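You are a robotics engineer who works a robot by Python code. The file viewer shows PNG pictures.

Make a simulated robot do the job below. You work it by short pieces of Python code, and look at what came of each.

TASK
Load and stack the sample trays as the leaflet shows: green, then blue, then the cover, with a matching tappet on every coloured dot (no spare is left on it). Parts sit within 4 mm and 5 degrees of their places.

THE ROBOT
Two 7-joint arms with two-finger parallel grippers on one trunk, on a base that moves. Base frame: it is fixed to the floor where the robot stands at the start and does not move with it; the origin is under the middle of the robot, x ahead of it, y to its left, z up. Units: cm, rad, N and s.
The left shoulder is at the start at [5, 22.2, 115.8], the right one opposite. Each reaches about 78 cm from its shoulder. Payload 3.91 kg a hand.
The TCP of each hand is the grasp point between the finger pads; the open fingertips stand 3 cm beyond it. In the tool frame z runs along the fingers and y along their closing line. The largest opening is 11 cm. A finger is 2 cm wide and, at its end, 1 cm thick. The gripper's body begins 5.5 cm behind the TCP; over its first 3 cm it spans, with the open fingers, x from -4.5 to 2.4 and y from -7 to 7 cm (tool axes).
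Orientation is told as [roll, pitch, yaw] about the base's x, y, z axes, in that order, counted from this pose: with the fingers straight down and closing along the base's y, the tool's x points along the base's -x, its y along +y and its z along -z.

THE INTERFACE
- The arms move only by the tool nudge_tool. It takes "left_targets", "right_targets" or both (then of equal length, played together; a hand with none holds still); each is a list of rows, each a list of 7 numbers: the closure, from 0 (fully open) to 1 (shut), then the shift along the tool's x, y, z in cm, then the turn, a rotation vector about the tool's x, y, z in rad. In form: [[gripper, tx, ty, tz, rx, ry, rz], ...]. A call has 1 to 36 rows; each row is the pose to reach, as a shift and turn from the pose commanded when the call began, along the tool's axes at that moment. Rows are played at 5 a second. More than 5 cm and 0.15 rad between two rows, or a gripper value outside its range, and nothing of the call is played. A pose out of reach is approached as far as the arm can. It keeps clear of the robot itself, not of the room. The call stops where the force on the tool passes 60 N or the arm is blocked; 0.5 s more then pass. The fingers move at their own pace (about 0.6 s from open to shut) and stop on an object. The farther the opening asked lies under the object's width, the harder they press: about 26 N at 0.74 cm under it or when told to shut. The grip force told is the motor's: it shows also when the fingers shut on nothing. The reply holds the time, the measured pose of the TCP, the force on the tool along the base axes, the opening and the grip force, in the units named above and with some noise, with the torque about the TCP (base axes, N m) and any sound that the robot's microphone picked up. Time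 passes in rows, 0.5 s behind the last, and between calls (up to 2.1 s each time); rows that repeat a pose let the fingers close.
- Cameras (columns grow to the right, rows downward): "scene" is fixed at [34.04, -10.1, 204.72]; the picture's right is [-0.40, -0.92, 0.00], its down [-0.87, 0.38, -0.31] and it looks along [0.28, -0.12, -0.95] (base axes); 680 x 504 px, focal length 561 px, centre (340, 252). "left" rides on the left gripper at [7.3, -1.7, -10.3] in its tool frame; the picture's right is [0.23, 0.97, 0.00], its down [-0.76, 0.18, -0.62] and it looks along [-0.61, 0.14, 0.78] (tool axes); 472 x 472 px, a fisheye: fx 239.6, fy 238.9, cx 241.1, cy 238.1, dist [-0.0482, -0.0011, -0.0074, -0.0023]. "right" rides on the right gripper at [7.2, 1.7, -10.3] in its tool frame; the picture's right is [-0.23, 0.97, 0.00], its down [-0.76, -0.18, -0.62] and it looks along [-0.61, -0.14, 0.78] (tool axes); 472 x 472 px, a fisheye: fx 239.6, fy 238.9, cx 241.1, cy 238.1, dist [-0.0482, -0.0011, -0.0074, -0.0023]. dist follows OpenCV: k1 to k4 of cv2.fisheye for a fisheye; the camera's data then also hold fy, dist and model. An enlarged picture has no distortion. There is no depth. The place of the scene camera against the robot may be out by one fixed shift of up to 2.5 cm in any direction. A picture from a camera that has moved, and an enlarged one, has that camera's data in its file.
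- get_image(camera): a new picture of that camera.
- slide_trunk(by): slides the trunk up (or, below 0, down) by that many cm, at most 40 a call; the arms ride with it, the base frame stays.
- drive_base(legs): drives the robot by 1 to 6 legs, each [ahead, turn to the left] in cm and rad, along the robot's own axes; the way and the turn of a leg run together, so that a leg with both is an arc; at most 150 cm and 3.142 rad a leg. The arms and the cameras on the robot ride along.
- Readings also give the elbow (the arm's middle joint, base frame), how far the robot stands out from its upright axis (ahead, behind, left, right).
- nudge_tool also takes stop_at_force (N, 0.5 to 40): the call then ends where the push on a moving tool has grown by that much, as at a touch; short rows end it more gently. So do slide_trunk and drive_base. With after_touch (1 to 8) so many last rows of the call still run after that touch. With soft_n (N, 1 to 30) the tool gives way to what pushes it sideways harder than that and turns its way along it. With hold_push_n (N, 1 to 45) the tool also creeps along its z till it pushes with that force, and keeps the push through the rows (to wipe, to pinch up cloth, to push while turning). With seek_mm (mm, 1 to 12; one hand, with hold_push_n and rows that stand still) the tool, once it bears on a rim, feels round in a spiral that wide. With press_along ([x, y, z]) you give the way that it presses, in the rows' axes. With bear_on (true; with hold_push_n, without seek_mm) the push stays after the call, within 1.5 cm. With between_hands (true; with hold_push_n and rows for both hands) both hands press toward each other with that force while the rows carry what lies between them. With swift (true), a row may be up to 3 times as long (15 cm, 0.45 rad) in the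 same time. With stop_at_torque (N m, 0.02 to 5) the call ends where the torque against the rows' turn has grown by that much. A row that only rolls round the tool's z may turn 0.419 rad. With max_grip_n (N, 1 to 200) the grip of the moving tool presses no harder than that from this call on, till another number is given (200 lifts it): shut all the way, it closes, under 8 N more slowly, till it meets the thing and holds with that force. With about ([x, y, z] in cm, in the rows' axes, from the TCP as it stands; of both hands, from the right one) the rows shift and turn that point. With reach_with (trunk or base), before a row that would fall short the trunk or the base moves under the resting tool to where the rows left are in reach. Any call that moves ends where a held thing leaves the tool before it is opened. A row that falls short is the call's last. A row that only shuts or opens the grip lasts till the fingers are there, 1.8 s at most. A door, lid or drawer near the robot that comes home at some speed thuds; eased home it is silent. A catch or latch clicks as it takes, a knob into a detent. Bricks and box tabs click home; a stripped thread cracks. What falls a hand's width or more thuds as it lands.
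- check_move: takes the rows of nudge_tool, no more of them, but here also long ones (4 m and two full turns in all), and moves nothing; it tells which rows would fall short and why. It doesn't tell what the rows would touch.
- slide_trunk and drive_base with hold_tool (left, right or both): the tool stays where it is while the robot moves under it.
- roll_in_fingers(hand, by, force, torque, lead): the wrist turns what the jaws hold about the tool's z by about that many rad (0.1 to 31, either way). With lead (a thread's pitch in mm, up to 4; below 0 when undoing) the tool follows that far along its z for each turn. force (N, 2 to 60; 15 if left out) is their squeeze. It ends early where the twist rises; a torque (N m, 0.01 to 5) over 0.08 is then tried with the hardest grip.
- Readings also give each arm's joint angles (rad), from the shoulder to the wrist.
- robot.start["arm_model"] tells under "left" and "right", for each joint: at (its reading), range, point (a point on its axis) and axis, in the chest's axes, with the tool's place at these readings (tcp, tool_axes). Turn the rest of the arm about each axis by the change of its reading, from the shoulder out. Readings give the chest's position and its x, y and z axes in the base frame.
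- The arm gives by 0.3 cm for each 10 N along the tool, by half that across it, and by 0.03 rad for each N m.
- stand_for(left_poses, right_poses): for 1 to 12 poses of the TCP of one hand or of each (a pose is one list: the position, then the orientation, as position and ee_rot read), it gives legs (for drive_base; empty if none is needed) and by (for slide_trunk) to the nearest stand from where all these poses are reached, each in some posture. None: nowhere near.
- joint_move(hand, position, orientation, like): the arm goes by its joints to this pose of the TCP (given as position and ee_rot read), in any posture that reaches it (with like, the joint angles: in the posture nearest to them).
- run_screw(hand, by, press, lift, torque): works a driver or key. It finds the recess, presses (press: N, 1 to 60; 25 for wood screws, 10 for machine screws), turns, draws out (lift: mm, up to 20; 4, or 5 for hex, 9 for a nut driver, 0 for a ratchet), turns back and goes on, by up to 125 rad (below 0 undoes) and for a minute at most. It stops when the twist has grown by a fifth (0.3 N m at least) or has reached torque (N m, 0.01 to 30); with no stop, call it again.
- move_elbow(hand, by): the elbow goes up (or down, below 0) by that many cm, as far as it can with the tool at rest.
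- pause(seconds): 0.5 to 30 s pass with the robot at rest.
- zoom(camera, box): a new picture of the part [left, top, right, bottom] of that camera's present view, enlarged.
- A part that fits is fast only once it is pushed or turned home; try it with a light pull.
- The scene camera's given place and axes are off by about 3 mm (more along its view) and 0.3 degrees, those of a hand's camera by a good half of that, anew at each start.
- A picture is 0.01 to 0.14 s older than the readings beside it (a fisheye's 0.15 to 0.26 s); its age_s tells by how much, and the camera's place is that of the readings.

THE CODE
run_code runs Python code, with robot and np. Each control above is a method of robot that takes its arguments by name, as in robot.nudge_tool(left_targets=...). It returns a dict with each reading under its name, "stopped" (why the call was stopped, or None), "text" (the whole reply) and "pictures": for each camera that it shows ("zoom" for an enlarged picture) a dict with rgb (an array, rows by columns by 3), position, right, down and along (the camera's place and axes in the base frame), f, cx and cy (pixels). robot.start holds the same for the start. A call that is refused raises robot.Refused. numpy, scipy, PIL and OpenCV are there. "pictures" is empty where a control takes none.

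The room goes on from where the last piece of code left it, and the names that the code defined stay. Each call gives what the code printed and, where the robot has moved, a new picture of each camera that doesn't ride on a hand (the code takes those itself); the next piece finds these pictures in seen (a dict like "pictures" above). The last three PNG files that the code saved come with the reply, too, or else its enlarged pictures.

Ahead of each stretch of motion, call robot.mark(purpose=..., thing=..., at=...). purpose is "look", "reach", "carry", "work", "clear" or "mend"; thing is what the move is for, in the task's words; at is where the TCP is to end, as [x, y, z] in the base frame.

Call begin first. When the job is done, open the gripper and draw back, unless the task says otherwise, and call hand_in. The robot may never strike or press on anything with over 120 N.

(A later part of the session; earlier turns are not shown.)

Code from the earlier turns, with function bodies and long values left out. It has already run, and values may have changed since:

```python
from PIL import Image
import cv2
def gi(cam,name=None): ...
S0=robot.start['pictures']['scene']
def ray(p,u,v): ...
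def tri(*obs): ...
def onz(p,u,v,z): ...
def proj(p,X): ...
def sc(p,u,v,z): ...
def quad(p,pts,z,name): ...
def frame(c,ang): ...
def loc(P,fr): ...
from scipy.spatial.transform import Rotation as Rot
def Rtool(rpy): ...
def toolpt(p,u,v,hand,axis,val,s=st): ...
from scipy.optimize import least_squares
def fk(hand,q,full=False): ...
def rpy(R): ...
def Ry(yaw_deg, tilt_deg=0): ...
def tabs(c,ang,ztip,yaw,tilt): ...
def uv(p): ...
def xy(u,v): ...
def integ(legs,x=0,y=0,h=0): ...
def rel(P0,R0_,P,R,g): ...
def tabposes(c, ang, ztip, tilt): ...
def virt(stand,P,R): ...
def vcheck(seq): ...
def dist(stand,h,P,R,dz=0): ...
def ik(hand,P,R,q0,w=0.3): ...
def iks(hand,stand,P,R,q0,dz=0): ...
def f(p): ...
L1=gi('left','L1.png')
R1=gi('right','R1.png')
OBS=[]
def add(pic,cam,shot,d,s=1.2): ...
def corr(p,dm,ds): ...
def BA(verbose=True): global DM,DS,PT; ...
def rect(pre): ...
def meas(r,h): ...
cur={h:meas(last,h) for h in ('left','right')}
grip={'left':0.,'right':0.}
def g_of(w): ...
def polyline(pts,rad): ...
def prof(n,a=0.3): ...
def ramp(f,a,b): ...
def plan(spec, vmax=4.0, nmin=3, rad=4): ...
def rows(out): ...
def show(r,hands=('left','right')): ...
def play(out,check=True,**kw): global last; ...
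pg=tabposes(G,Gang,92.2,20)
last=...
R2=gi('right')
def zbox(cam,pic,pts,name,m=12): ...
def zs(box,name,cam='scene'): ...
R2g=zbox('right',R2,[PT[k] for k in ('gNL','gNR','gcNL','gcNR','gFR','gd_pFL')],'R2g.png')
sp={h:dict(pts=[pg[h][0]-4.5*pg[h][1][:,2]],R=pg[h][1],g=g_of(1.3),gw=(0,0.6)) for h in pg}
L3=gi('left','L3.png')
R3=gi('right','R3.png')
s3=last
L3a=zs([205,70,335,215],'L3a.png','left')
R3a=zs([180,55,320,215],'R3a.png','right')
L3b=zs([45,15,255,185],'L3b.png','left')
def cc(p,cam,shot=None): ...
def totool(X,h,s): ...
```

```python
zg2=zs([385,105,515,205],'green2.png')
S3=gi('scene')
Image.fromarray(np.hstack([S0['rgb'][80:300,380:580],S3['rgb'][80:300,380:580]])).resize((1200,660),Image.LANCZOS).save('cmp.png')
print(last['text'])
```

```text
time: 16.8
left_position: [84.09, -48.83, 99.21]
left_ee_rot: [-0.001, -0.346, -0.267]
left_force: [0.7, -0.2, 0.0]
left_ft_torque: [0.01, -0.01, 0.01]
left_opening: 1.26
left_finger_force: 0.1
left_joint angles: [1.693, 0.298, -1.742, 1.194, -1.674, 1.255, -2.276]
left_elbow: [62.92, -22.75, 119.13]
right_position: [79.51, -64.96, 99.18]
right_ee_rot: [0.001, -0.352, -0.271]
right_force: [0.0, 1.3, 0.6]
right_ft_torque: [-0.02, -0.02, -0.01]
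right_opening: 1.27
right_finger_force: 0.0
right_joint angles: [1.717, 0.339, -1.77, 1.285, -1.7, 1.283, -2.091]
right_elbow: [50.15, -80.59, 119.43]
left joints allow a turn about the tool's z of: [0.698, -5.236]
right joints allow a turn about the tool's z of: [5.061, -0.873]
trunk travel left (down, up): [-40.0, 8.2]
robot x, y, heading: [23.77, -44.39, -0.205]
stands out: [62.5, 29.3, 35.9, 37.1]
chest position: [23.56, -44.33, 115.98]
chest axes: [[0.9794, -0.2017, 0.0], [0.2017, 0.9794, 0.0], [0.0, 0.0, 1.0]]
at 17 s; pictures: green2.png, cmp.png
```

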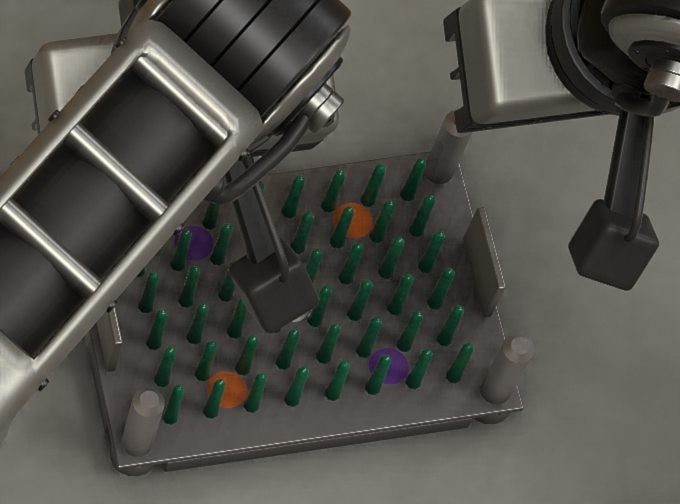

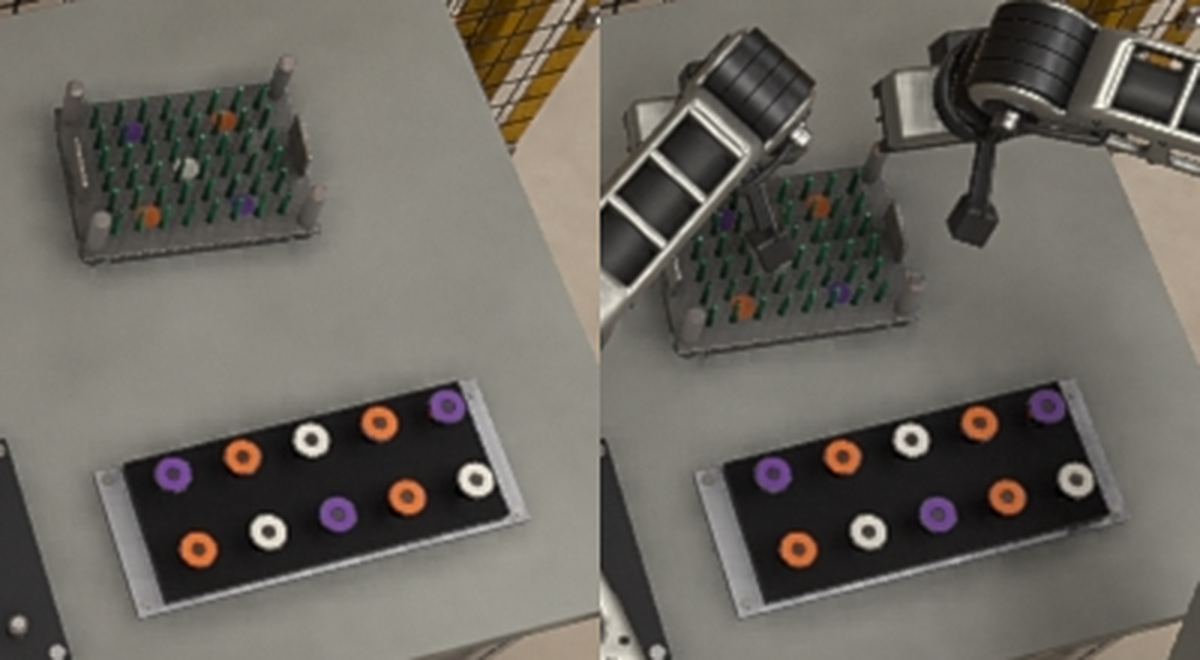

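```python
OBS=[(('h'+o[0][1:],)+o[1:]) if o[3] in('L3','R3') else o for o in OBS]
add(zg2,'scene','S',dict(hNL=(149,400),hNR=(520,346),hd_oNL=(227,390),hd_pNR=(388,366),hd_oFR=(352,220),hd_pFL=(194,243),htRN=(502,285),htRF=(481,208)),1.5)
OBS=[o for o in OBS if not (o[3]=='L0' and o[0][0]=='g')]
BA();rect('p');rect('g');rect('h')
L3n=gi('left');R3n=gi('right')
print(np.abs(L3n['rgb'].astype(int)-L3['rgb']).mean(),np.abs(R3n['rgb'].astype(int)-R3['rgb']).mean())
Image.fromarray(np.hstack([(L3n['rgb']//2+L3['rgb']//2),(R3n['rgb']//2+R3['rgb']//2)])).save('cmp.png')
```

```text
bFL [ 72.6  -14.88  90.82]; bFR [ 69.39 -35.23  90.83]; bNL [ 57.6  -12.47  90.83]; bNR [ 54.38 -32.84  90.78]; cFR [75.55 -3.12 91.04]; cNL [56.82  8.55 91.18]; cNR [57.85 -4.26 90.85]; gFL [ 91.75 -51.52  95.26]; gFR [ 87.37 -66.91  95.26]; gNL [ 81.15 -48.61  95.25]; gNR [ 76.86 -63.94  95.26]; gcNL [ 80.45 -47.38  90.98]; gcNR [ 75.7  -64.66  90.77]; gd_oFR [ 86.68 -62.15  91.13]; gd_oNL [ 81.67 -53.24  91.18]; gd_pFL [ 88.51 -55.14  91.28]; gd_pNR [ 79.72 -60.22  91.17]; gd_w [ 84.12 -57.66  91.2 ]; gtLF [ 88.25 -50.17  93.82]; gtLN [ 84.68 -49.14  93.8 ]; gtRN [ 80.06 -65.3   93.87]; hFL [ 85.1  -47.65  95.25]; hFR [ 80.94 -63.05  95.46]; hNL [ 74.58 -44.94  95.32]; hNR [ 70.48 -60.3   95.55]; hd_oFR [ 80.35 -58.37  91.13]; hd_oNL [ 75.14 -49.6   91.18]; hd_pFL [ 82.22 -51.5   91.  ]; hd_pNR [ 73.4  -56.62  91.07]; hd_w [ 77.77 -54.04  91.03]; htRF [ 77.59 -62.65  93.79]; htRN [ 73.78 -61.62  93.93]; pFL [ 70.18 -16.89  92.84]; pFR [ 67.7  -32.63  92.83]; pNL [ 59.38 -15.1   92.85]; pNR [ 56.84 -30.85  92.84]; t0 [ 61.99 -44.9   94.21]; t1 [ 61.17 -49.85  94.2 ]; t2 [ 60.37 -54.78  94.2 ]; t3 [ 59.59 -59.75  94.2 ]; t4 [ 58.81 -64.72  94.2 ]; t5 [ 56.41 -43.99  94.2 ]; t6 [ 55.64 -48.93  94.2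 ]; t7 [ 54.84 -53.88  94.2 ]; t8 [ 54.04 -58.84  94.2 ]; t9 [ 53.27 -63.84  94.2 ]; uFL [80.68 24.7  95.08]; uFR [78.41 14.   95.08]; uNL [65.07 27.82 95.07]; uNR [62.82 17.14 95.08]; 
scene [ 0.13 -0.44  1.52] [-0.08  0.22 -0.05]
left [ 0.06 -0.07  0.23] [ 0.07 -0.09 -0.11]
right [-0.08  0.16 -0.09] [-0.09 -0.11 -0.1 ]
L0 [ 0.04  0.   -0.01] [-0.   -0.01  0.03]
L1 [-0.04  0.04 -0.02] [-0.    0.02 -0.05]
L3 [-0.   -0.02  0.01] [-0.01 -0.    0.01]
R0 [-0.01  0.    0.06] [ 0.01 -0.03  0.07]
R1 [-0.   -0.1  -0.04] [-0.07  0.02 -0.02]
R2 [-0.06  0.12 -0.01] [ 0.04  0.02 -0.01]
R3 [ 0.1  -0.02  0.02] [ 0.   -0.01 -0.01]
rms 0.45669301048993216
p [ 63.53 -23.87  92.84] [15.94 11.   15.95 10.95] 80.94 -9.37
g [ 84.29 -57.75  95.26] [15.99 10.92 15.92 10.99] 74.24 -15.57
h [ 77.78 -53.99  95.39] [15.95 10.82 15.9  10.87] 74.96 -14.61
0.8987883630182898 3.0969354471895048
at 17 s; pictures: cmp.png
```

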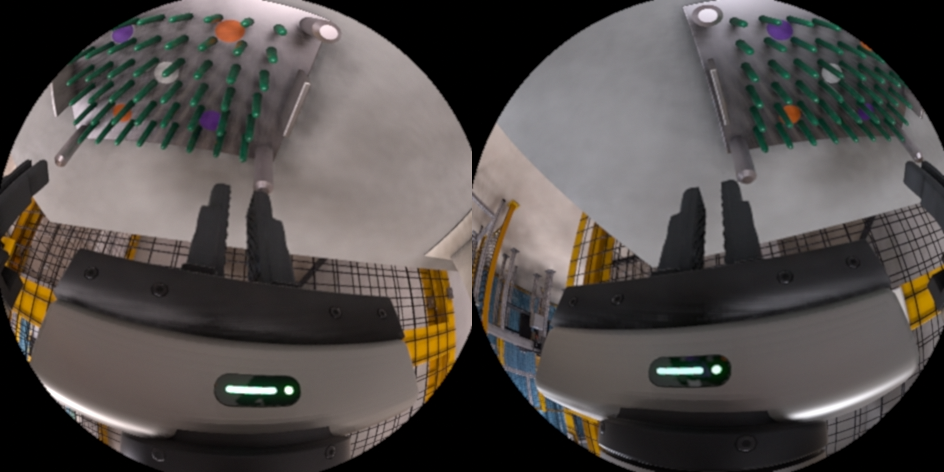

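```python
for h,p,sh_,tb,ft in (('left',L3a,'L3',[(332,83),(254,274)],[(117,403),(172,415)]),('right',R3a,'R3',[(210,97),(241,271)],[(180,415),(225,405)])):
    q=cc(p,h)
    print(h,'tab',[onz(q,u,v,93.9) for u,v in tb],'fing',[toolpt(q,u,v,h,2,3.0,s3) for u,v in ft])
G=[77.78,-54.0];Gang=75.0
pg=tabposes(G,Gang,92.1,20)
robot.mark(purpose='mend',thing='green tray',at=[float(a) for a in pg['left'][0]])
sp={h:dict(pts=[cur[h][0]*0.3+0.7*(pg[h][0]-4.4*pg[h][1][:,2])+[0,0,0.3],pg[h][0]-3.3*pg[h][1][:,2]],R=pg[h][1]) for h in pg}
play(plan(sp,vmax=2.5))
L4=gi('left');R4=gi('right');s4=last
L4a=zs([185,115,305,235],'L4a.png','left')
R4a=zs([180,115,300,235],'R4a.png','right')
```

```text
left tab [array([ 78.02, -45.4 ,  93.9 ]), array([ 81.76, -46.34,  93.9 ])] fing [array([ 0.96, -0.81,  3.  ]), array([0.96, 0.67, 3.  ])]
right tab [array([ 73.66, -61.6 ,  93.9 ]), array([ 77.4, -62.6,  93.9])] fing [array([ 1.  , -0.89,  3.  ]), array([1.02, 0.54, 3.  ])]
t 18.2 stopped None []
left [77.87, -45.1, 97.97] [-0.001, -0.35, -0.269] F [-0.1, 1.0, 0.4] T [-0.04, -0.02, 0.01] open 1.26 0.0 elbow [61.63, -16.54, 119.73] q [1.721, 0.508, -1.777, 1.616, -1.758, 1.26, -2.051]
right [73.41, -61.59, 98.14] [0.003, -0.343, -0.265] F [-0.2, -0.4, 0.4] T [-0.03, 0.03, 0.01] open 1.27 0.0 elbow [49.08, -82.47, 120.06] q [1.735, 0.4, -1.785, 1.593, -1.754, 1.312, -1.848]
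{"left joints allow a turn about the tool's z of": [0.873, -5.585], "right joints allow a turn about the tool's z of": [5.236, -1.047]}
at 18 s; pictures: scene, L4a.png, R4a.png
```

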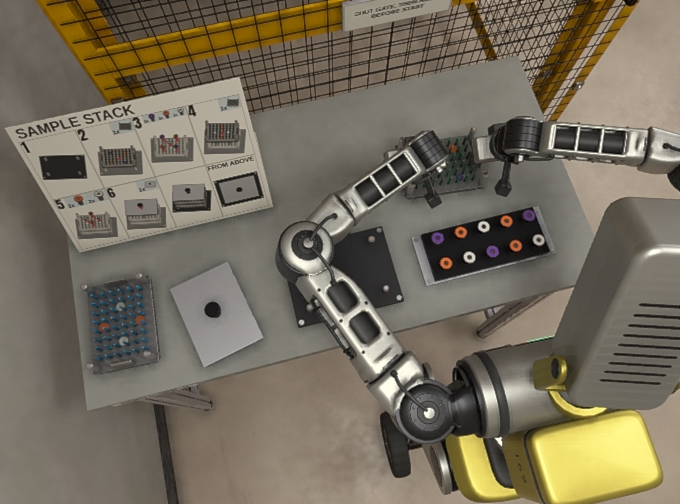

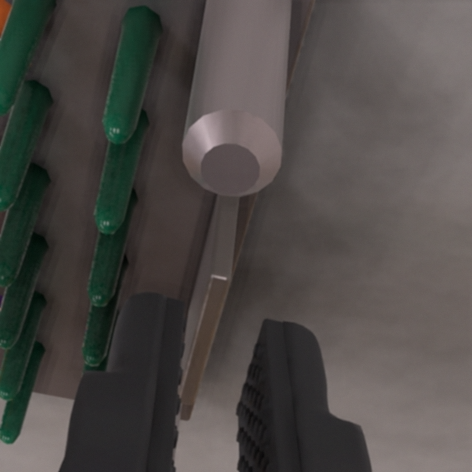

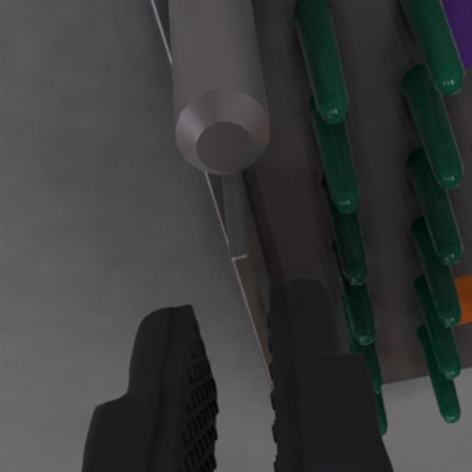

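```python
for h,p,tb,ft in (('left',L4a,[(221,277),(184,419)],[(181,300),(264,319)]),('right',R4a,[(239,257),(277,390)],[(191,304),(270,285)])):
    q=cc(p,h)
    print(h,'tab',[totool(onz(q,u,v,93.9),h,s4) for u,v in tb],[onz(q,u,v,93.9) for u,v in tb],'fing',[toolpt(q,u,v,h,2,3.0,s4) for u,v in ft])
    print(totool(pg[h][0],h,s4),cur[h][1].T@(pg[h][0]-cur[h][0]))
```

```text
left tab [array([ 1.05, -0.08,  3.95]), array([-3.23,  0.05,  5.51])] [array([ 78.2 , -45.28,  93.9 ]), array([ 82.63, -46.37,  93.9 ])] fing [array([ 0.89, -0.77,  3.  ]), array([0.87, 0.74, 3.  ])]
[-0.07 -0.16  3.27] [-0.04 -0.08  3.29]
right tab [array([1.08, 0.06, 4.12]), array([-2.82,  0.04,  5.51])] [array([ 73.78, -61.62,  93.9 ]), array([ 77.78, -62.71,  93.9 ])] fing [array([ 0.88, -0.87,  3.  ]), array([0.92, 0.59, 3.  ])]
[-0.08  0.01  3.45] [-0.04  0.    3.37]
at 18 s; pictures: none, as the robot has not moved
```

```python
robot.mark(purpose='reach',thing='green tray',at=[float(a) for a in pg['left'][0]])
d={'left':[-0.1,-0.05,3.25],'right':[-0.1,0.17,3.35]}
out={h:[(cur[h][0]+cur[h][1]@np.array([d[h][0]*min(1,2*f),d[h][1]*min(1,2*f),d[h][2]*f]),cur[h][1],grip[h]) for f in (0.25,0.55,0.85,1)] for h in d}
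r=play(out,stop_at_force=8)
if not r['stopped']:
    r=play({h:[(*cur[h],1.0)]*2 for h in d},check=False)
L5a=zs([185,115,305,235],'L4a.png','left')
R5a=zs([180,115,300,235],'R4a.png','right')
```

```text
t 20.0 stopped None []
left [79.11, -45.52, 94.96] [-0.001, -0.35, -0.269] F [0.0, 0.6, -0.4] T [0.01, -0.02, -0.03] open 1.26 0.0 elbow [62.07, -17.36, 118.44] q [1.686, 0.471, -1.826, 1.546, -1.772, 1.192, -2.066]
right [74.87, -61.78, 94.88] [0.003, -0.343, -0.263] F [0.4, 0.5, -0.5] T [-0.01, 0.0, -0.01] open 1.27 0.1 elbow [49.84, -81.47, 118.32] q [1.676, 0.372, -1.812, 1.522, -1.794, 1.258, -1.869]
{"left joints allow a turn about the tool's z of": [0.873, -5.585], "right joints allow a turn about the tool's z of": [5.411, -1.047]}
t 20.6 stopped None []
left [79.09, -45.54, 94.97] [0.001, -0.348, -0.258] F [-0.5, -0.2, -0.5] T [-0.01, -0.04, 0.05] open 0.38 26.2 elbow [62.11, -17.41, 118.22] q [1.686, 0.468, -1.826, 1.546, -1.773, 1.194, -2.054]
right [74.87, -61.73, 94.88] [0.004, -0.342, -0.26] F [-0.1, 0.8, -0.1] T [-0.05, 0.02, 0.05] open 0.4 25.9 elbow [49.84, -81.47, 118.32] q [1.676, 0.372, -1.812, 1.524, -1.794, 1.257, -1.871]
{'left_mean force': [-0.34, -0.04, 0.65], 'right_mean force': [0.51, 0.77, 0.3], "left joints allow a turn about the tool's z of": [0.873, -5.585], "right joints allow a turn about the tool's z of": [5.411, -1.047]}
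at 21 s; pictures: scene, L4a.png, R4a.png
```

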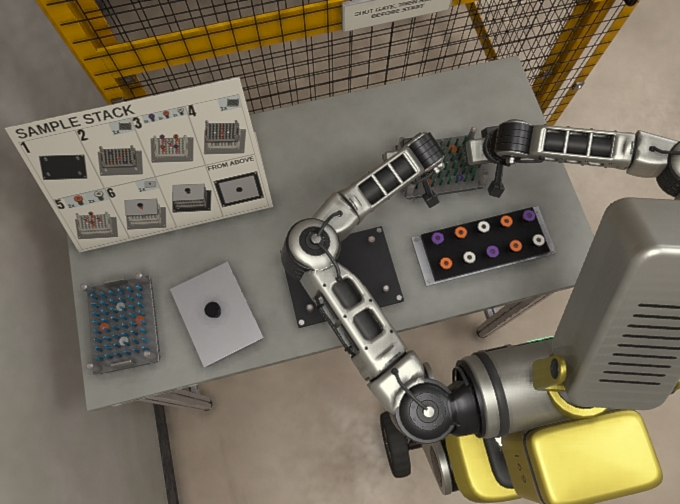

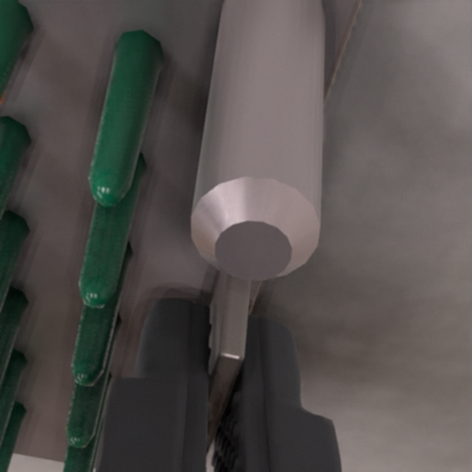

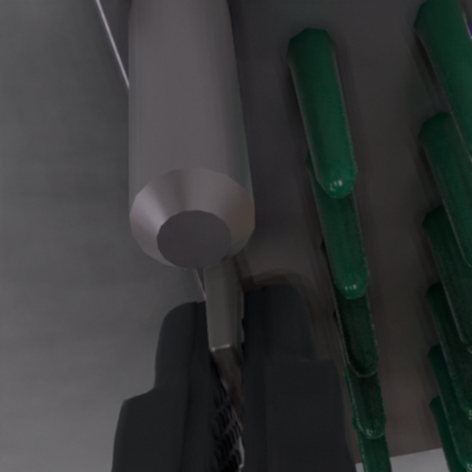

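```python
def Rz(a): return Rot.from_euler('z',a,degrees=True).as_matrix()
def rigid(c0,pts,dang,vmax=3.5,rad=4,rw=(0.15,0.85),nmin=3,g=None,hands=('left','right')):
    c0=np.array(c0,float);fn,L=polyline([c0]+list(pts),rad)
    for n in range(nmin,37):
        out={h:[] for h in hands};ok=True
        for f in prof(n):
            Q=Rz(dang*ramp(f,*rw))
            for h in hands: out[h].append((fn(f)+Q@(cur[h][0]-c0),Q@cur[h][1],grip[h] if g is None else g))
        for h in hands:
            pr=[cur[h]]+out[h]
            for a,b in zip(pr,pr[1:]):
                if np.linalg.norm(a[0]-b[0])>vmax or Rot.from_matrix(a[1].T@b[1]).magnitude()>0.12: ok=False
        if ok: return out
    raise ValueError('too long')
L5=gi('left');R5=gi('right');s5=last
B=np.array([63.52,-23.87]);Bang=80.85
c0=np.r_[G,0]
out=rigid(c0,[c0+[0,0,7],np.r_[B,7],np.r_[B,4.0]],Bang-Gang,vmax=3.0,rad=[4,3])
print(len(out['left']))
robot.mark(purpose='carry',thing='green tray',at=[float(a) for a in out['left'][-1][0]-[0,0,2]])
r=play(out)
L6=gi('left','L6.png');R6=gi('right','R6.png');s6=last
zs6=zs([268,205,418,332],'zs6.png')
```

```text
19
t 24.8 stopped None []
left [63.85, -15.41, 98.99] [0.0, -0.356, -0.167] F [-1.6, -1.3, -2.8] T [0.03, -0.15, -0.08] open 0.38 25.6 elbow [37.3, 5.96, 114.69] q [1.84, 1.712, -1.765, 2.354, -1.773, 1.372, -2.442]
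right [61.25, -31.96, 98.85] [0.0, -0.343, -0.161] F [1.4, 1.5, -1.0] T [0.1, 0.14, -0.21] open 0.4 25.6 elbow [52.27, -59.33, 121.13] q [1.792, -0.396, -1.7, 1.389, -1.667, 1.456, -1.382]
{"left joints allow a turn about the tool's z of": [0.524, -5.411], "right joints allow a turn about the tool's z of": [4.538, -1.571]}
at 25 s; pictures: scene, L6.png, R6.png, zs6.png
```

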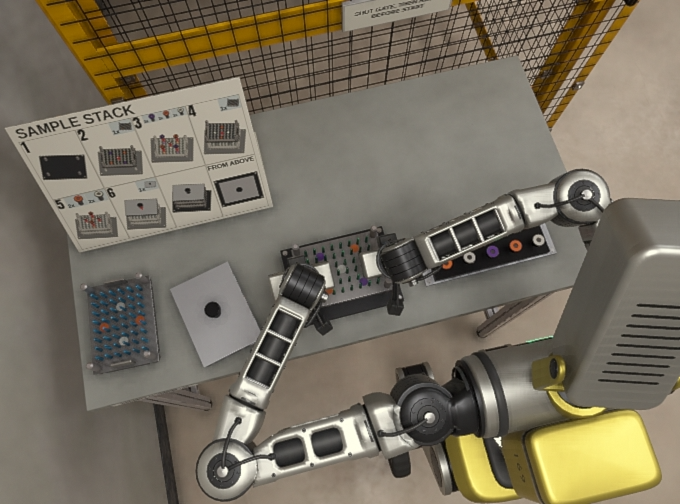

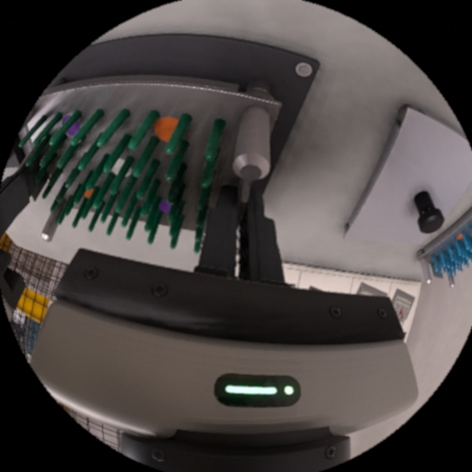

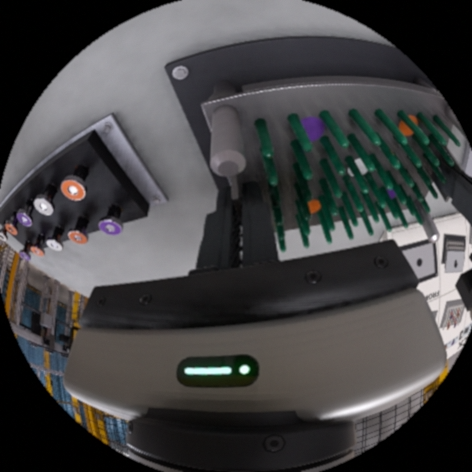

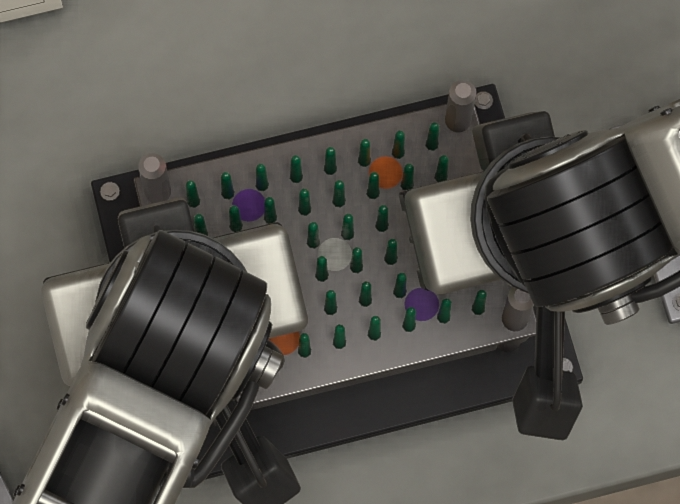

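```python
L6a=zs([150,50,325,225],'L6a.png','left')
R6a=zs([160,55,335,225],'R6a.png','right')
add(zs6,'scene','S',dict(iFL=(151,164),iFR=(462,91),id_pFL=(248,205),id_oFR=(386,172),id_pNR=(421,304),id_w=(335,254),bFL=(110,191),bFR=(484,101)))
```

```text
at 25 s; pictures: L6a.png, R6a.png
```

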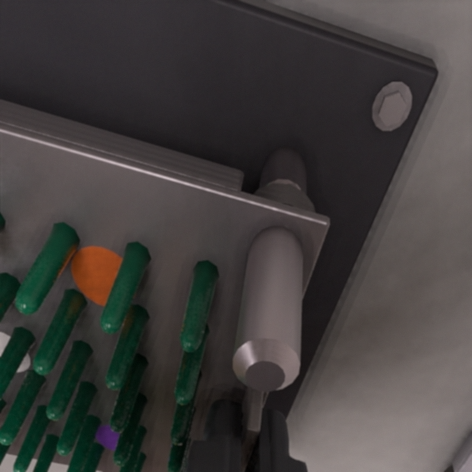

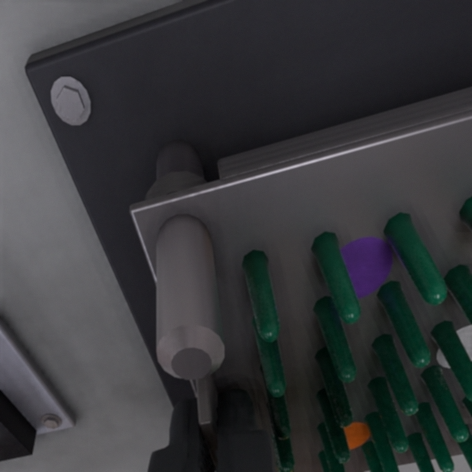

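```python
add(L6a,'left','L6',dict(iNL=(265,375),bNL=(393,108),id_oNL=(97,276),id_pFL=(106,438)),1.5)
add(R6a,'right','R6',dict(iNR=(191,363),bNR=(70,103),id_pNR=(364,267),id_oFR=(357,435)),1.5)
add(L6,'left','L6',dict(iFR=(45,237),id_oFR=(89,193)),1)
add(R6,'right','R6',dict(iFL=(435,237),id_oNL=(408,127),t0=(112,227),t5=(73,190),t6=(43,207),t1=(78,238)),1)
BA(False)
for k in PT:
    if k[0] in 'ip': print(k,PT[k])
for c in DM: print(c,DM[c][:3],np.degrees(DM[c][3:]))
print(DS['L6'],DS['R6'])
z=np.mean([PT['iFL'][2],PT['iFR'][2]])
for z in (99.2,99.4):
  print(z,'NL',onz(cc(L6a,'left','L6'),265,375,z)-PT['pNL'],'NR',onz(cc(R6a,'right','R6'),191,363,z)-PT['pNR'],'FL',onz(cc(zs6,'scene'),151,164,z)-PT['pFL'],'FR',onz(cc(zs6,'scene'),462,91,z)-PT['pFR'])
```

```text
iFL [ 70.16 -16.93  99.16]
iFR [ 67.5  -32.63  99.25]
id_oFR [ 66.04 -27.89  95.42]
id_oNL [ 60.44 -19.92  95.21]
id_pFL [ 67.32 -21.14  95.41]
id_pNR [ 59.21 -26.78  95.22]
pFL [ 70.07 -16.88  92.9 ]
pFR [ 67.59 -32.62  92.9 ]
pNL [ 59.27 -15.1   92.91]
pNR [ 56.75 -30.83  92.9 ]
scene [ 0.24 -0.33  1.51] [-0.07  0.19 -0.05]
left [ 0.08 -0.09  0.16] [ 0.09 -0.05 -0.14]
right [-0.14  0.07 -0.1 ] [-0.1  -0.08 -0.04]
[ 0.03  0.03  0.01 -0.   -0.    0.  ] [-0.   -0.02 -0.07  0.    0.   -0.  ]
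99.2 NL [ 0.4  -0.06  6.29] NR [ 0.2  -0.14  6.3 ] FL [ 0.08 -0.06  6.3 ] FR [-0.05 -0.    6.3 ]
99.4 NL [ 0.22 -0.06  6.49] NR [ 0.04 -0.07  6.5 ] FL [ 0.02 -0.05  6.5 ] FR [-0.12  0.04  6.5 ]
at 25 s; pictures: none, as the robot has not moved
```

```python
robot.mark(purpose='carry',thing='green tray',at=[float(a) for a in cur['left'][0]-[0,0,2]])
out={h:[(cur[h][0]+np.array([-0.06,0.04,-dz]),cur[h][1],1.0) for dz in (0.4,0.8,1.2,1.5,1.8,2.0,2.2,2.4,2.6)] for h in cur}
r=play(out,stop_at_force=5)
L7a=zs([150,50,325,225],'L6a.png','left')
R7a=zs([160,55,335,225],'R6a.png','right')
zs7=zs([268,205,418,332],'zs6.png');s7=last
```

```text
t 26.5 stopped stopped in row 6 (right hand): the force on the tool changed by as much as was asked; the commanded pose now lies on the row's line, as far along as the tool got []
left [63.74, -15.03, 97.45] [0.0, -0.354, -0.161] F [-1.2, -0.5, -2.7] T [0.01, -0.08, -0.01] open 0.38 26.3 elbow [36.68, 6.03, 114.56] q [1.799, 1.721, -1.791, 2.36, -1.817, 1.325, -2.433]
right [61.11, -31.88, 97.27] [0.001, -0.342, -0.161] F [0.7, 0.2, -2.2] T [0.06, 0.14, -0.1] open 0.4 26.3 elbow [52.4, -59.27, 120.45] q [1.77, -0.405, -1.731, 1.388, -1.686, 1.433, -1.372]
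{"left joints allow a turn about the tool's z of": [0.524, -5.411], "right joints allow a turn about the tool's z of": [4.538, -1.571], 'stopped in row 6 (right hand)': "the force on the tool changed by as much as was asked; the commanded pose now lies on the row's line, as far along as the tool got"}
at 27 s; pictures: scene, L6a.png, R6a.png, zs6.png
```

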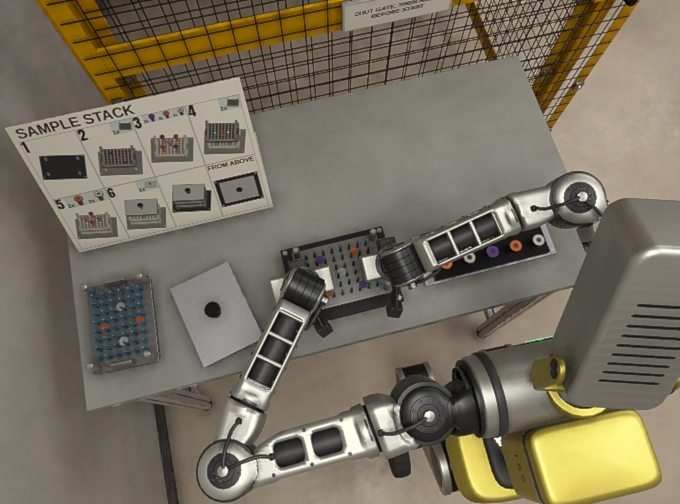

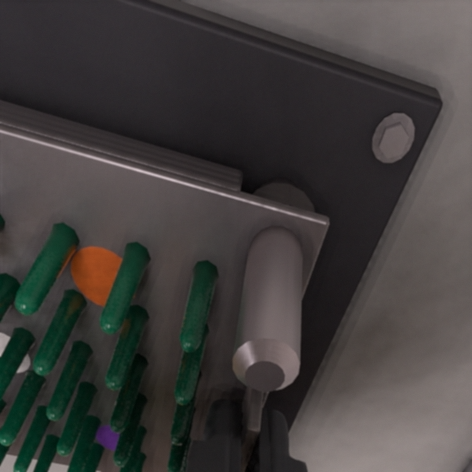

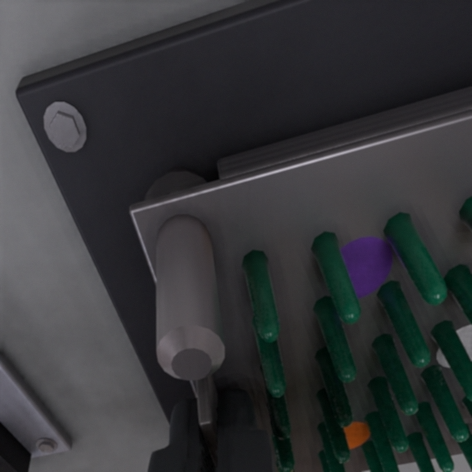

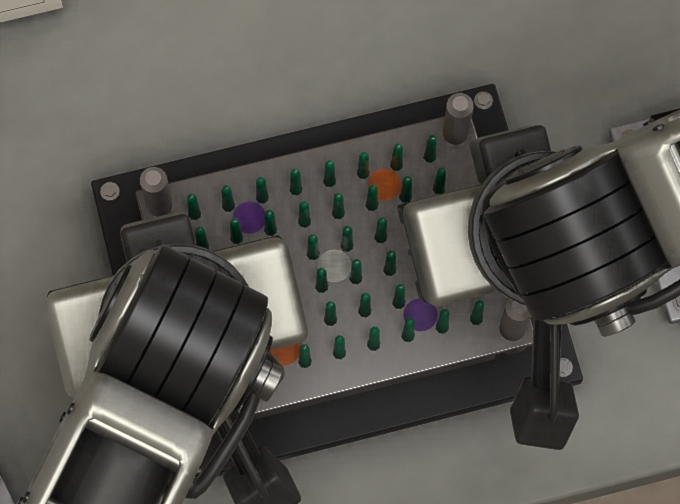

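```python
for z in (97.6,97.8): print(z,'NL',onz(cc(L7a,'left'),265,375,z)-PT['pNL'],'NR',onz(cc(R7a,'right'),191,363,z)-PT['pNR'],'FL',onz(cc(zs7,'scene'),153,177,z)-PT['pFL'],'FR',onz(cc(zs7,'scene'),459,103,z)-PT['pFR'])
out={h:[(cur[h][0]+np.array([0,0,-dz]),cur[h][1],1.0) for dz in (0.2,0.35,0.35)] for h in cur}
r=play(out,check=False)
zs8=zs([268,205,418,332],'zs6.png')
```

```text
97.6 NL [0.47 0.02 4.69] NR [ 0.19 -0.15  4.7 ] FL [-0.05  0.01  4.7 ] FR [-0.08  0.07  4.7 ]
97.8 NL [0.29 0.01 4.89] NR [ 0.03 -0.09  4.9 ] FL [-0.11  0.02  4.9 ] FR [-0.14  0.11  4.9 ]
t 27.2 stopped None []
left [63.73, -15.03, 97.44] [0.0, -0.354, -0.161] F [-1.1, -0.3, 7.1] T [-0.02, 0.03, 0.01] open 0.38 26.1 elbow [36.78, 5.96, 114.45] q [1.796, 1.719, -1.791, 2.356, -1.819, 1.323, -2.433]
right [61.11, -31.89, 97.26] [0.001, -0.342, -0.161] F [2.8, 2.2, 4.0] T [0.03, 0.29, -0.09] open 0.4 26.5 elbow [52.4, -59.27, 120.45] q [1.766, -0.403, -1.731, 1.388, -1.688, 1.431, -1.374]
{"left joints allow a turn about the tool's z of": [0.524, -5.411], "right joints allow a turn about the tool's z of": [4.538, -1.571]}
at 27 s; pictures: scene, zs6.png
```

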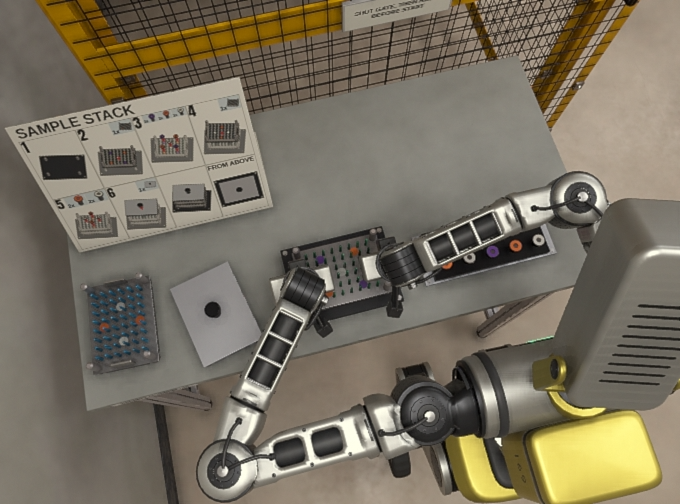

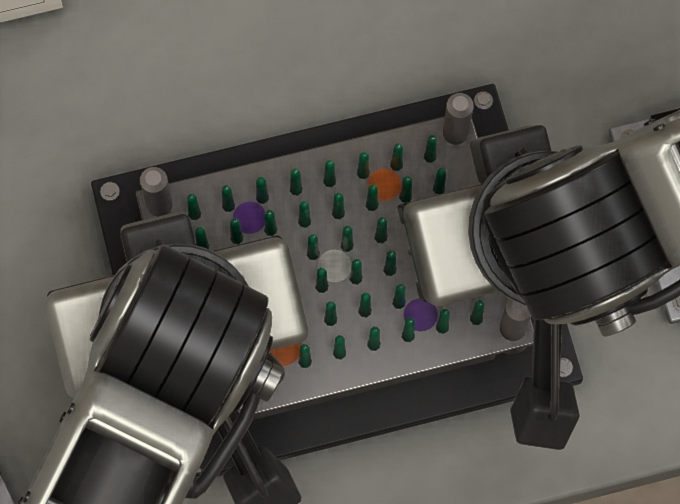

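```python
zq=zs([588,256,628,296],None)
print('table corner',tri((cc(S0,'scene'),608,276),(cc(L1,'left','L1'),101,57),(cc(R1,'right','R1'),250,89)))
def axis_hit(q,u,v,c,r):
    o,d=ray(q,u,v);a=d[:2]@d[:2];oc=o[:2]-np.array(c[:2]);b=oc@d[:2];disc=b*b-a*(oc@oc-r*r)
    t=(-b-np.sqrt(max(disc,0)))/a;return o+t*d
q=cc(L6a,'left','L6');print('cam',q['position'])
cNL=onz(q,265,375,99.45)
print('plate corner',onz(q,329,220,95.25),cNL)
for r_ in (0.9,1.0,1.1): print(r_,'foot bottom',axis_hit(q,284,181,cNL,r_))
print('pin foot',axis_hit(q,288,149,PT['pNL'],0.65))
L8=gi('left');R8=gi('right')
L8a=zs([225,70,295,130],'L6a.png','left')
R8a=zs([192,70,262,130],'R6a.png','right')
R8b=zs([425,190,472,290],'R8b.png','right')
```

```text
table corner (array([ 40.67, -75.38,  90.  ]), [0.43, 0.5, 0.82])
cam [ 53.55 -15.28 105.88]
plate corner [ 58.46 -14.01  95.25] [ 59.44 -15.16  99.45]
0.9 foot bottom [ 58.54 -15.12  93.3 ]
1.0 foot bottom [ 58.44 -15.12  93.56]
1.1 foot bottom [ 58.34 -15.12  93.81]
pin foot [ 58.62 -15.07  91.11]
at 27 s; pictures: L6a.png, R6a.png, R8b.png
```

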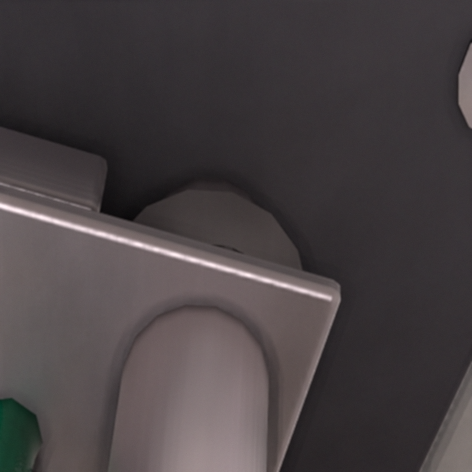

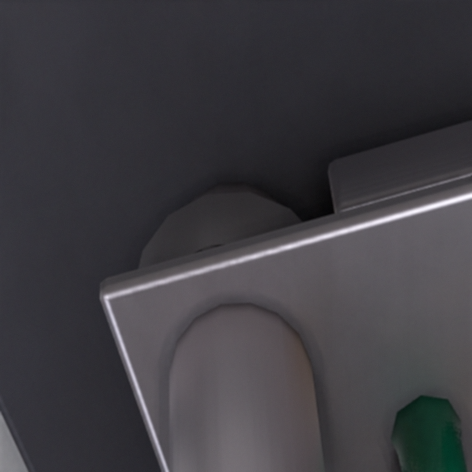

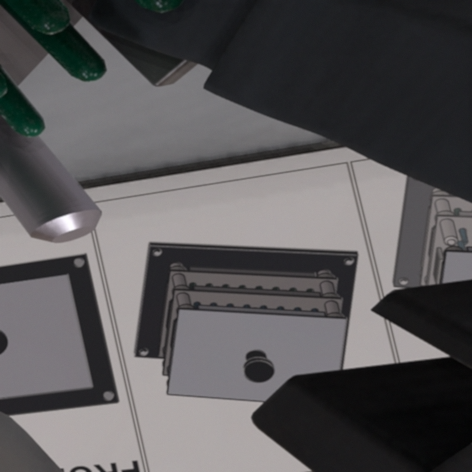

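```python
robot.mark(purpose='clear',thing='green tray',at=[float(a) for a in cur['left'][0]+[-2,0,6]])
out={h:[(cur[h][0]+np.array([0,0,dz]),cur[h][1],g_of(1.3)) for dz in (0.15,0.3)] for h in cur}
r=play(out,check=False);s9=last
zs9=zs([268,205,418,332],'zs6.png')
L9a=zs([150,50,325,225],'L6a.png','left')
R9a=zs([160,55,335,225],'R6a.png','right')
```

```text
t 28.2 stopped None []
left [63.76, -15.2, 97.46] [0.001, -0.354, -0.161] F [0.0, 0.0, -0.7] T [0.01, -0.05, -0.01] open 1.25 0.1 elbow [36.63, 5.93, 114.42] q [1.794, 1.719, -1.791, 2.36, -1.82, 1.321, -2.431]
right [61.15, -31.89, 97.31] [0.001, -0.342, -0.161] F [-0.2, 1.1, 0.1] T [0.01, -0.04, 0.0] open 1.26 0.0 elbow [52.5, -59.05, 120.63] q [1.768, -0.4, -1.731, 1.393, -1.688, 1.431, -1.372]
{"left joints allow a turn about the tool's z of": [0.524, -5.411], "right joints allow a turn about the tool's z of": [4.538, -1.571]}
at 28 s; pictures: scene, zs6.png, L6a.png, R6a.png
```

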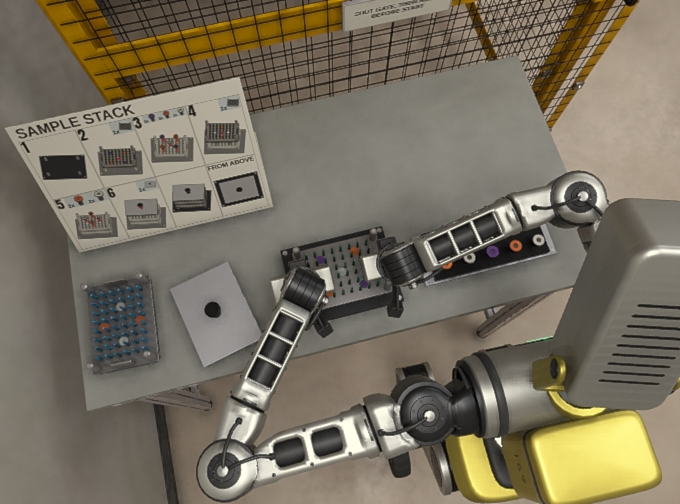

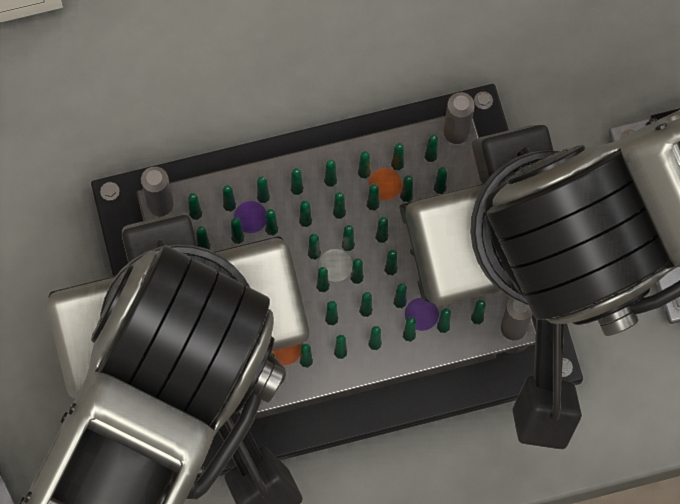

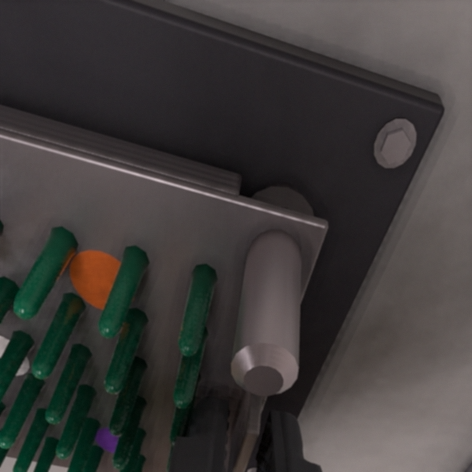

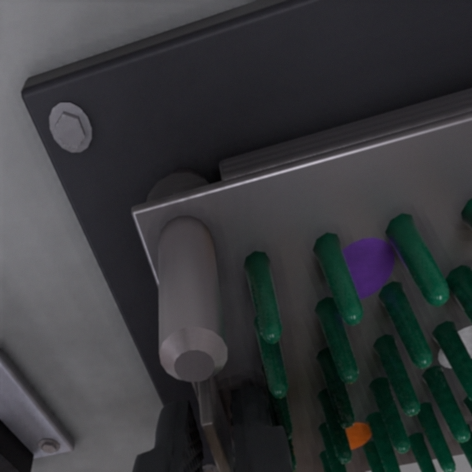

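```python
Rv=Ry(-9.1,0);ZT=94.25
TP={i:PT[f't{i}'].copy() for i in range(10)}
print(TP)
upL=cur['left'][0]-5.6*cur['left'][1][:,2];upR=cur['right'][0]-5.6*cur['right'][1][:,2]
t=TP[0]
sp={'left':dict(pts=[upL,[t[0],t[1]+3,103.5],[t[0],t[1],ZT+3+1.6]],R=Rv,g=g_of(3.6),rw=(0.15,0.8),gw=(0.25,0.7),rad=[2,3.5]),
    'right':dict(pts=[upR,np.r_[xy(58,-72),106]],R=Ry(15,5),g=grip['right'],rw=(0.15,1),rad=[2])}
out=plan(sp,vmax=4.2)
for a,b in zip(out['left'],out['right']): print(a[0]+3*a[1][:,2],b[0]+3*b[1][:,2],round(np.linalg.norm(a[0]-b[0]),1))
print(robot.check_move(**rows(out))['text'])
```

```text
{0: array([ 61.9 , -44.87,  94.26]), 1: array([ 61.07, -49.82,  94.27]), 2: array([ 60.27, -54.74,  94.26]), 3: array([ 59.5 , -59.71,  94.26]), 4: array([ 58.71, -64.68,  94.26]), 5: array([ 56.32, -43.97,  94.26]), 6: array([ 55.54, -48.91,  94.27]), 7: array([ 54.74, -53.85,  94.26]), 8: array([ 53.95, -58.8 ,  94.26]), 9: array([ 53.18, -63.8 ,  94.26])}
[ 64.58 -15.25  95.23] [ 61.84 -32.    95.33] 17.0
[ 64.22 -15.19  96.23] [ 61.31 -31.92  96.83] 17.0
[ 63.69 -15.11  97.68] [ 60.49 -32.02  99.  ] 17.3
[ 63.03 -15.51  99.51] [ 59.49 -34.58 100.  ] 19.4
[ 62.81 -17.91 100.01] [ 58.45 -38.25 100.24] 20.8
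[ 62.72 -20.55 100.05] [ 57.34 -42.09 100.49] 22.2
[ 62.6  -23.2  100.09] [ 56.22 -45.92 100.74] 23.7
[ 62.47 -25.84 100.13] [ 55.09 -49.76 100.99] 25.1
[ 62.34 -28.48 100.17] [ 53.95 -53.59 101.24] 26.6
[ 62.2  -31.11 100.23] [ 52.81 -57.43 101.49] 28.1
[ 62.08 -33.76 100.29] [ 51.67 -61.27 101.74] 29.6
[ 61.97 -36.4  100.35] [ 50.53 -65.11 101.99] 31.1
[ 61.9  -39.05 100.39] [ 49.39 -68.96 102.25] 32.7
[ 61.89 -41.48  99.73] [ 48.32 -72.63 102.5 ] 34.3
[ 61.9  -43.07  98.47] [ 47.46 -75.59 102.7 ] 36.0
[ 61.9  -43.99  97.22] [ 46.81 -77.84 102.85] 37.7
[ 61.9  -44.56  96.33] [ 46.37 -79.38 102.96] 38.9
[ 61.9  -44.87  95.85] [ 46.14 -80.2  103.01] 39.5
every row is in reach
at 28 s; pictures: scene
```

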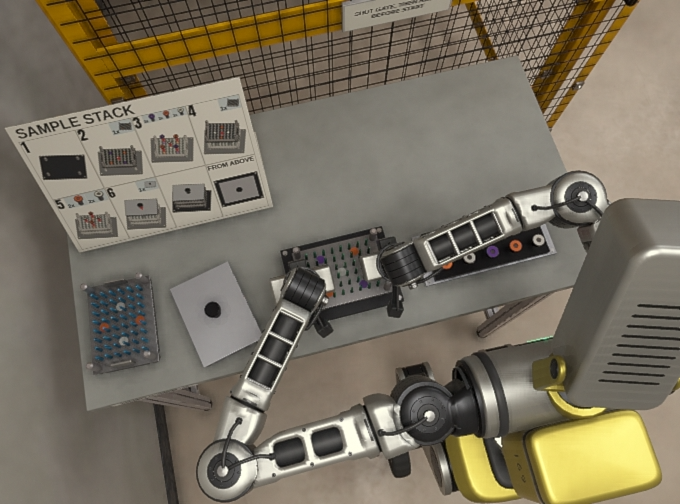

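```python
robot.mark(purpose='reach',thing='purple tappet',at=[float(t[0]),float(t[1]),ZT+2.5])
r=play(out,check=False);s10=last
L10=gi('left','L10.png');R10=gi('right','R10.png')
L10a=zs([175,105,315,245],'L10a.png','left')
```

```text
t 32.3 stopped None []
left [62.06, -44.95, 98.79] [-0.005, 0.005, -0.159] F [0.2, 0.6, -0.2] T [0.0, -0.01, -0.03] open 3.57 0.1 elbow [61.67, -15.95, 120.48] q [1.747, 0.515, -1.7, 1.946, -1.436, 1.475, -1.681]
right [46.04, -80.26, 105.92] [-0.003, -0.089, 0.261] F [-0.1, -0.2, -0.2] T [0.0, -0.02, 0.01] open 1.26 0.1 elbow [21.6, -96.59, 116.87] q [1.833, 1.504, -1.447, 2.356, -1.321, 1.747, -2.726]
{"left joints allow a turn about the tool's z of": [1.222, -5.061], "right joints allow a turn about the tool's z of": [5.585, -0.175]}
at 32 s; pictures: scene, L10.png, R10.png, L10a.png
```

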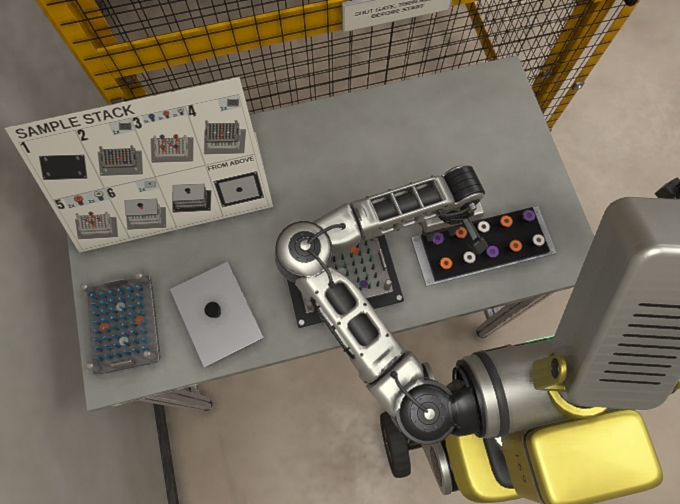

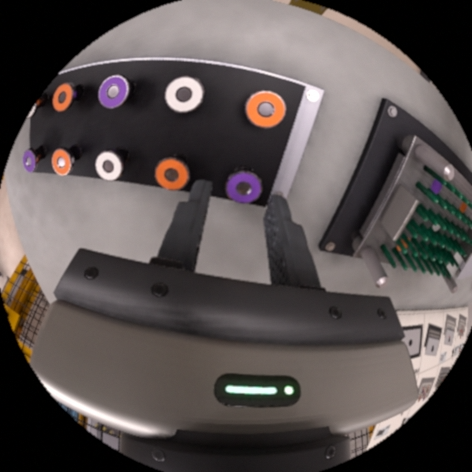

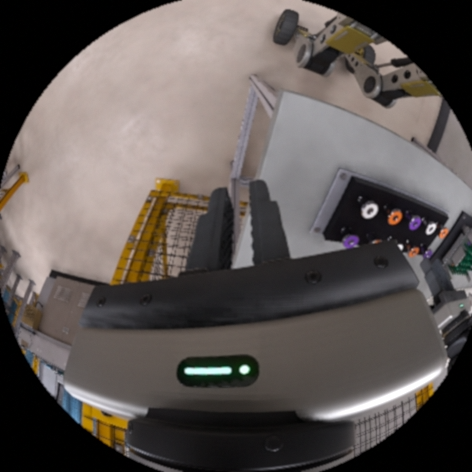

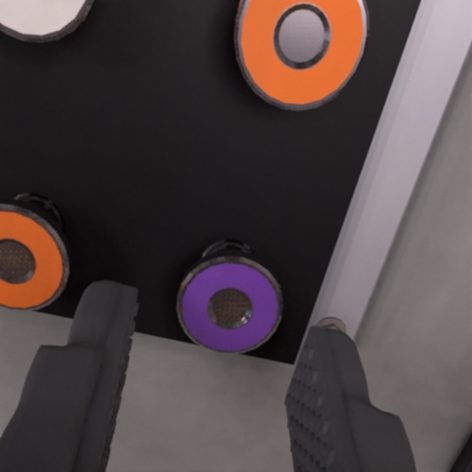

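```python
def mask(rgb,col):
    hsv=cv2.cvtColor(rgb,cv2.COLOR_RGB2HSV);H,S,V=[hsv[...,i].astype(int) for i in range(3)]
    if col=='p': m=(H>125)&(H<150)&(S>85)&(V>50)
    elif col=='o': m=(H>3)&(H<20)&(S>130)&(V>80)
    else: m=(S<55)&(V>150)
    return m.astype(np.uint8)
def ring(q,col,X,z=None,rmax=1.6,draw=None):
    z=X[2] if z is None else z
    m=cv2.morphologyEx(mask(q['rgb'],col),cv2.MORPH_OPEN,np.ones((3,3),np.uint8))
    cs,_=cv2.findContours(m,cv2.RETR_EXTERNAL,cv2.CHAIN_APPROX_NONE);pts=[]
    for c in cs:
        if cv2.contourArea(c)<60: continue
        W=np.array([onz(q,u,v,z)[:2] for u,v in c[::2,0].astype(float)])
        pts+=list(W[np.linalg.norm(W-X[:2],axis=1)<rmax])
    W=np.array(pts);hull=cv2.convexHull(W.astype(np.float32),returnPoints=False)[:,0];W=W[hull]
    s=least_squares(lambda p:np.linalg.norm(W-p[:2],axis=1)-p[2],[X[0],X[1],1.0],loss='soft_l1',f_scale=0.02)
    return np.r_[s.x[:2],z],round(s.x[2],3),round(float(np.std(s.fun)),3)
TC='powopowpow'
q=cc(L10a,'left');c,r_,e=ring(q,'p',TP[0]);print(c,r_,e,proj(q,c),totool(c,'left',s10))
print('fing',[toolpt(q,u,v,'left',2,3.0,s10) for u,v in [(138,288),(312,326)]])
L10b=zs([85,65,295,205],None,'left');q=cc(L10b,'left');d={}
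for i in (0,1,2,5,6,7):
    try:
        c,r_,e=ring(q,TC[i],TP[i]);print(i,c,c-TP[i],r_,e);d[f't{i}']=tuple(proj(q,c))
    except Exception as ex: print(i,ex)
L10c=zs([315,95,465,295],'L10c.png','left')
L10d=zs([325,120,425,270],'L10d.png','left')
```

```text
[ 61.92 -44.84  94.26] 1.137 0.005 [229.37 308.44] [0.14 0.11 4.53]
fing [array([ 0.89, -2.03,  3.  ]), array([0.88, 1.73, 3.  ])]
0 [ 61.9  -44.85  94.26] [0.   0.02 0.  ] 1.142 0.012
1 [ 61.11 -49.82  94.27] [ 0.04 -0.    0.  ] 1.154 0.009
2 [ 60.31 -54.81  94.26] [ 0.03 -0.07  0.  ] 1.128 0.009
5 [ 56.38 -43.95  94.26] [0.06 0.02 0.  ] 1.102 0.006
6 [ 55.54 -48.92  94.27] [-0.   -0.01  0.  ] 1.126 0.007
7 [ 54.75 -53.91  94.26] [ 0.   -0.07  0.  ] 1.1 0.009
at 32 s; pictures: L10c.png, L10d.png
```

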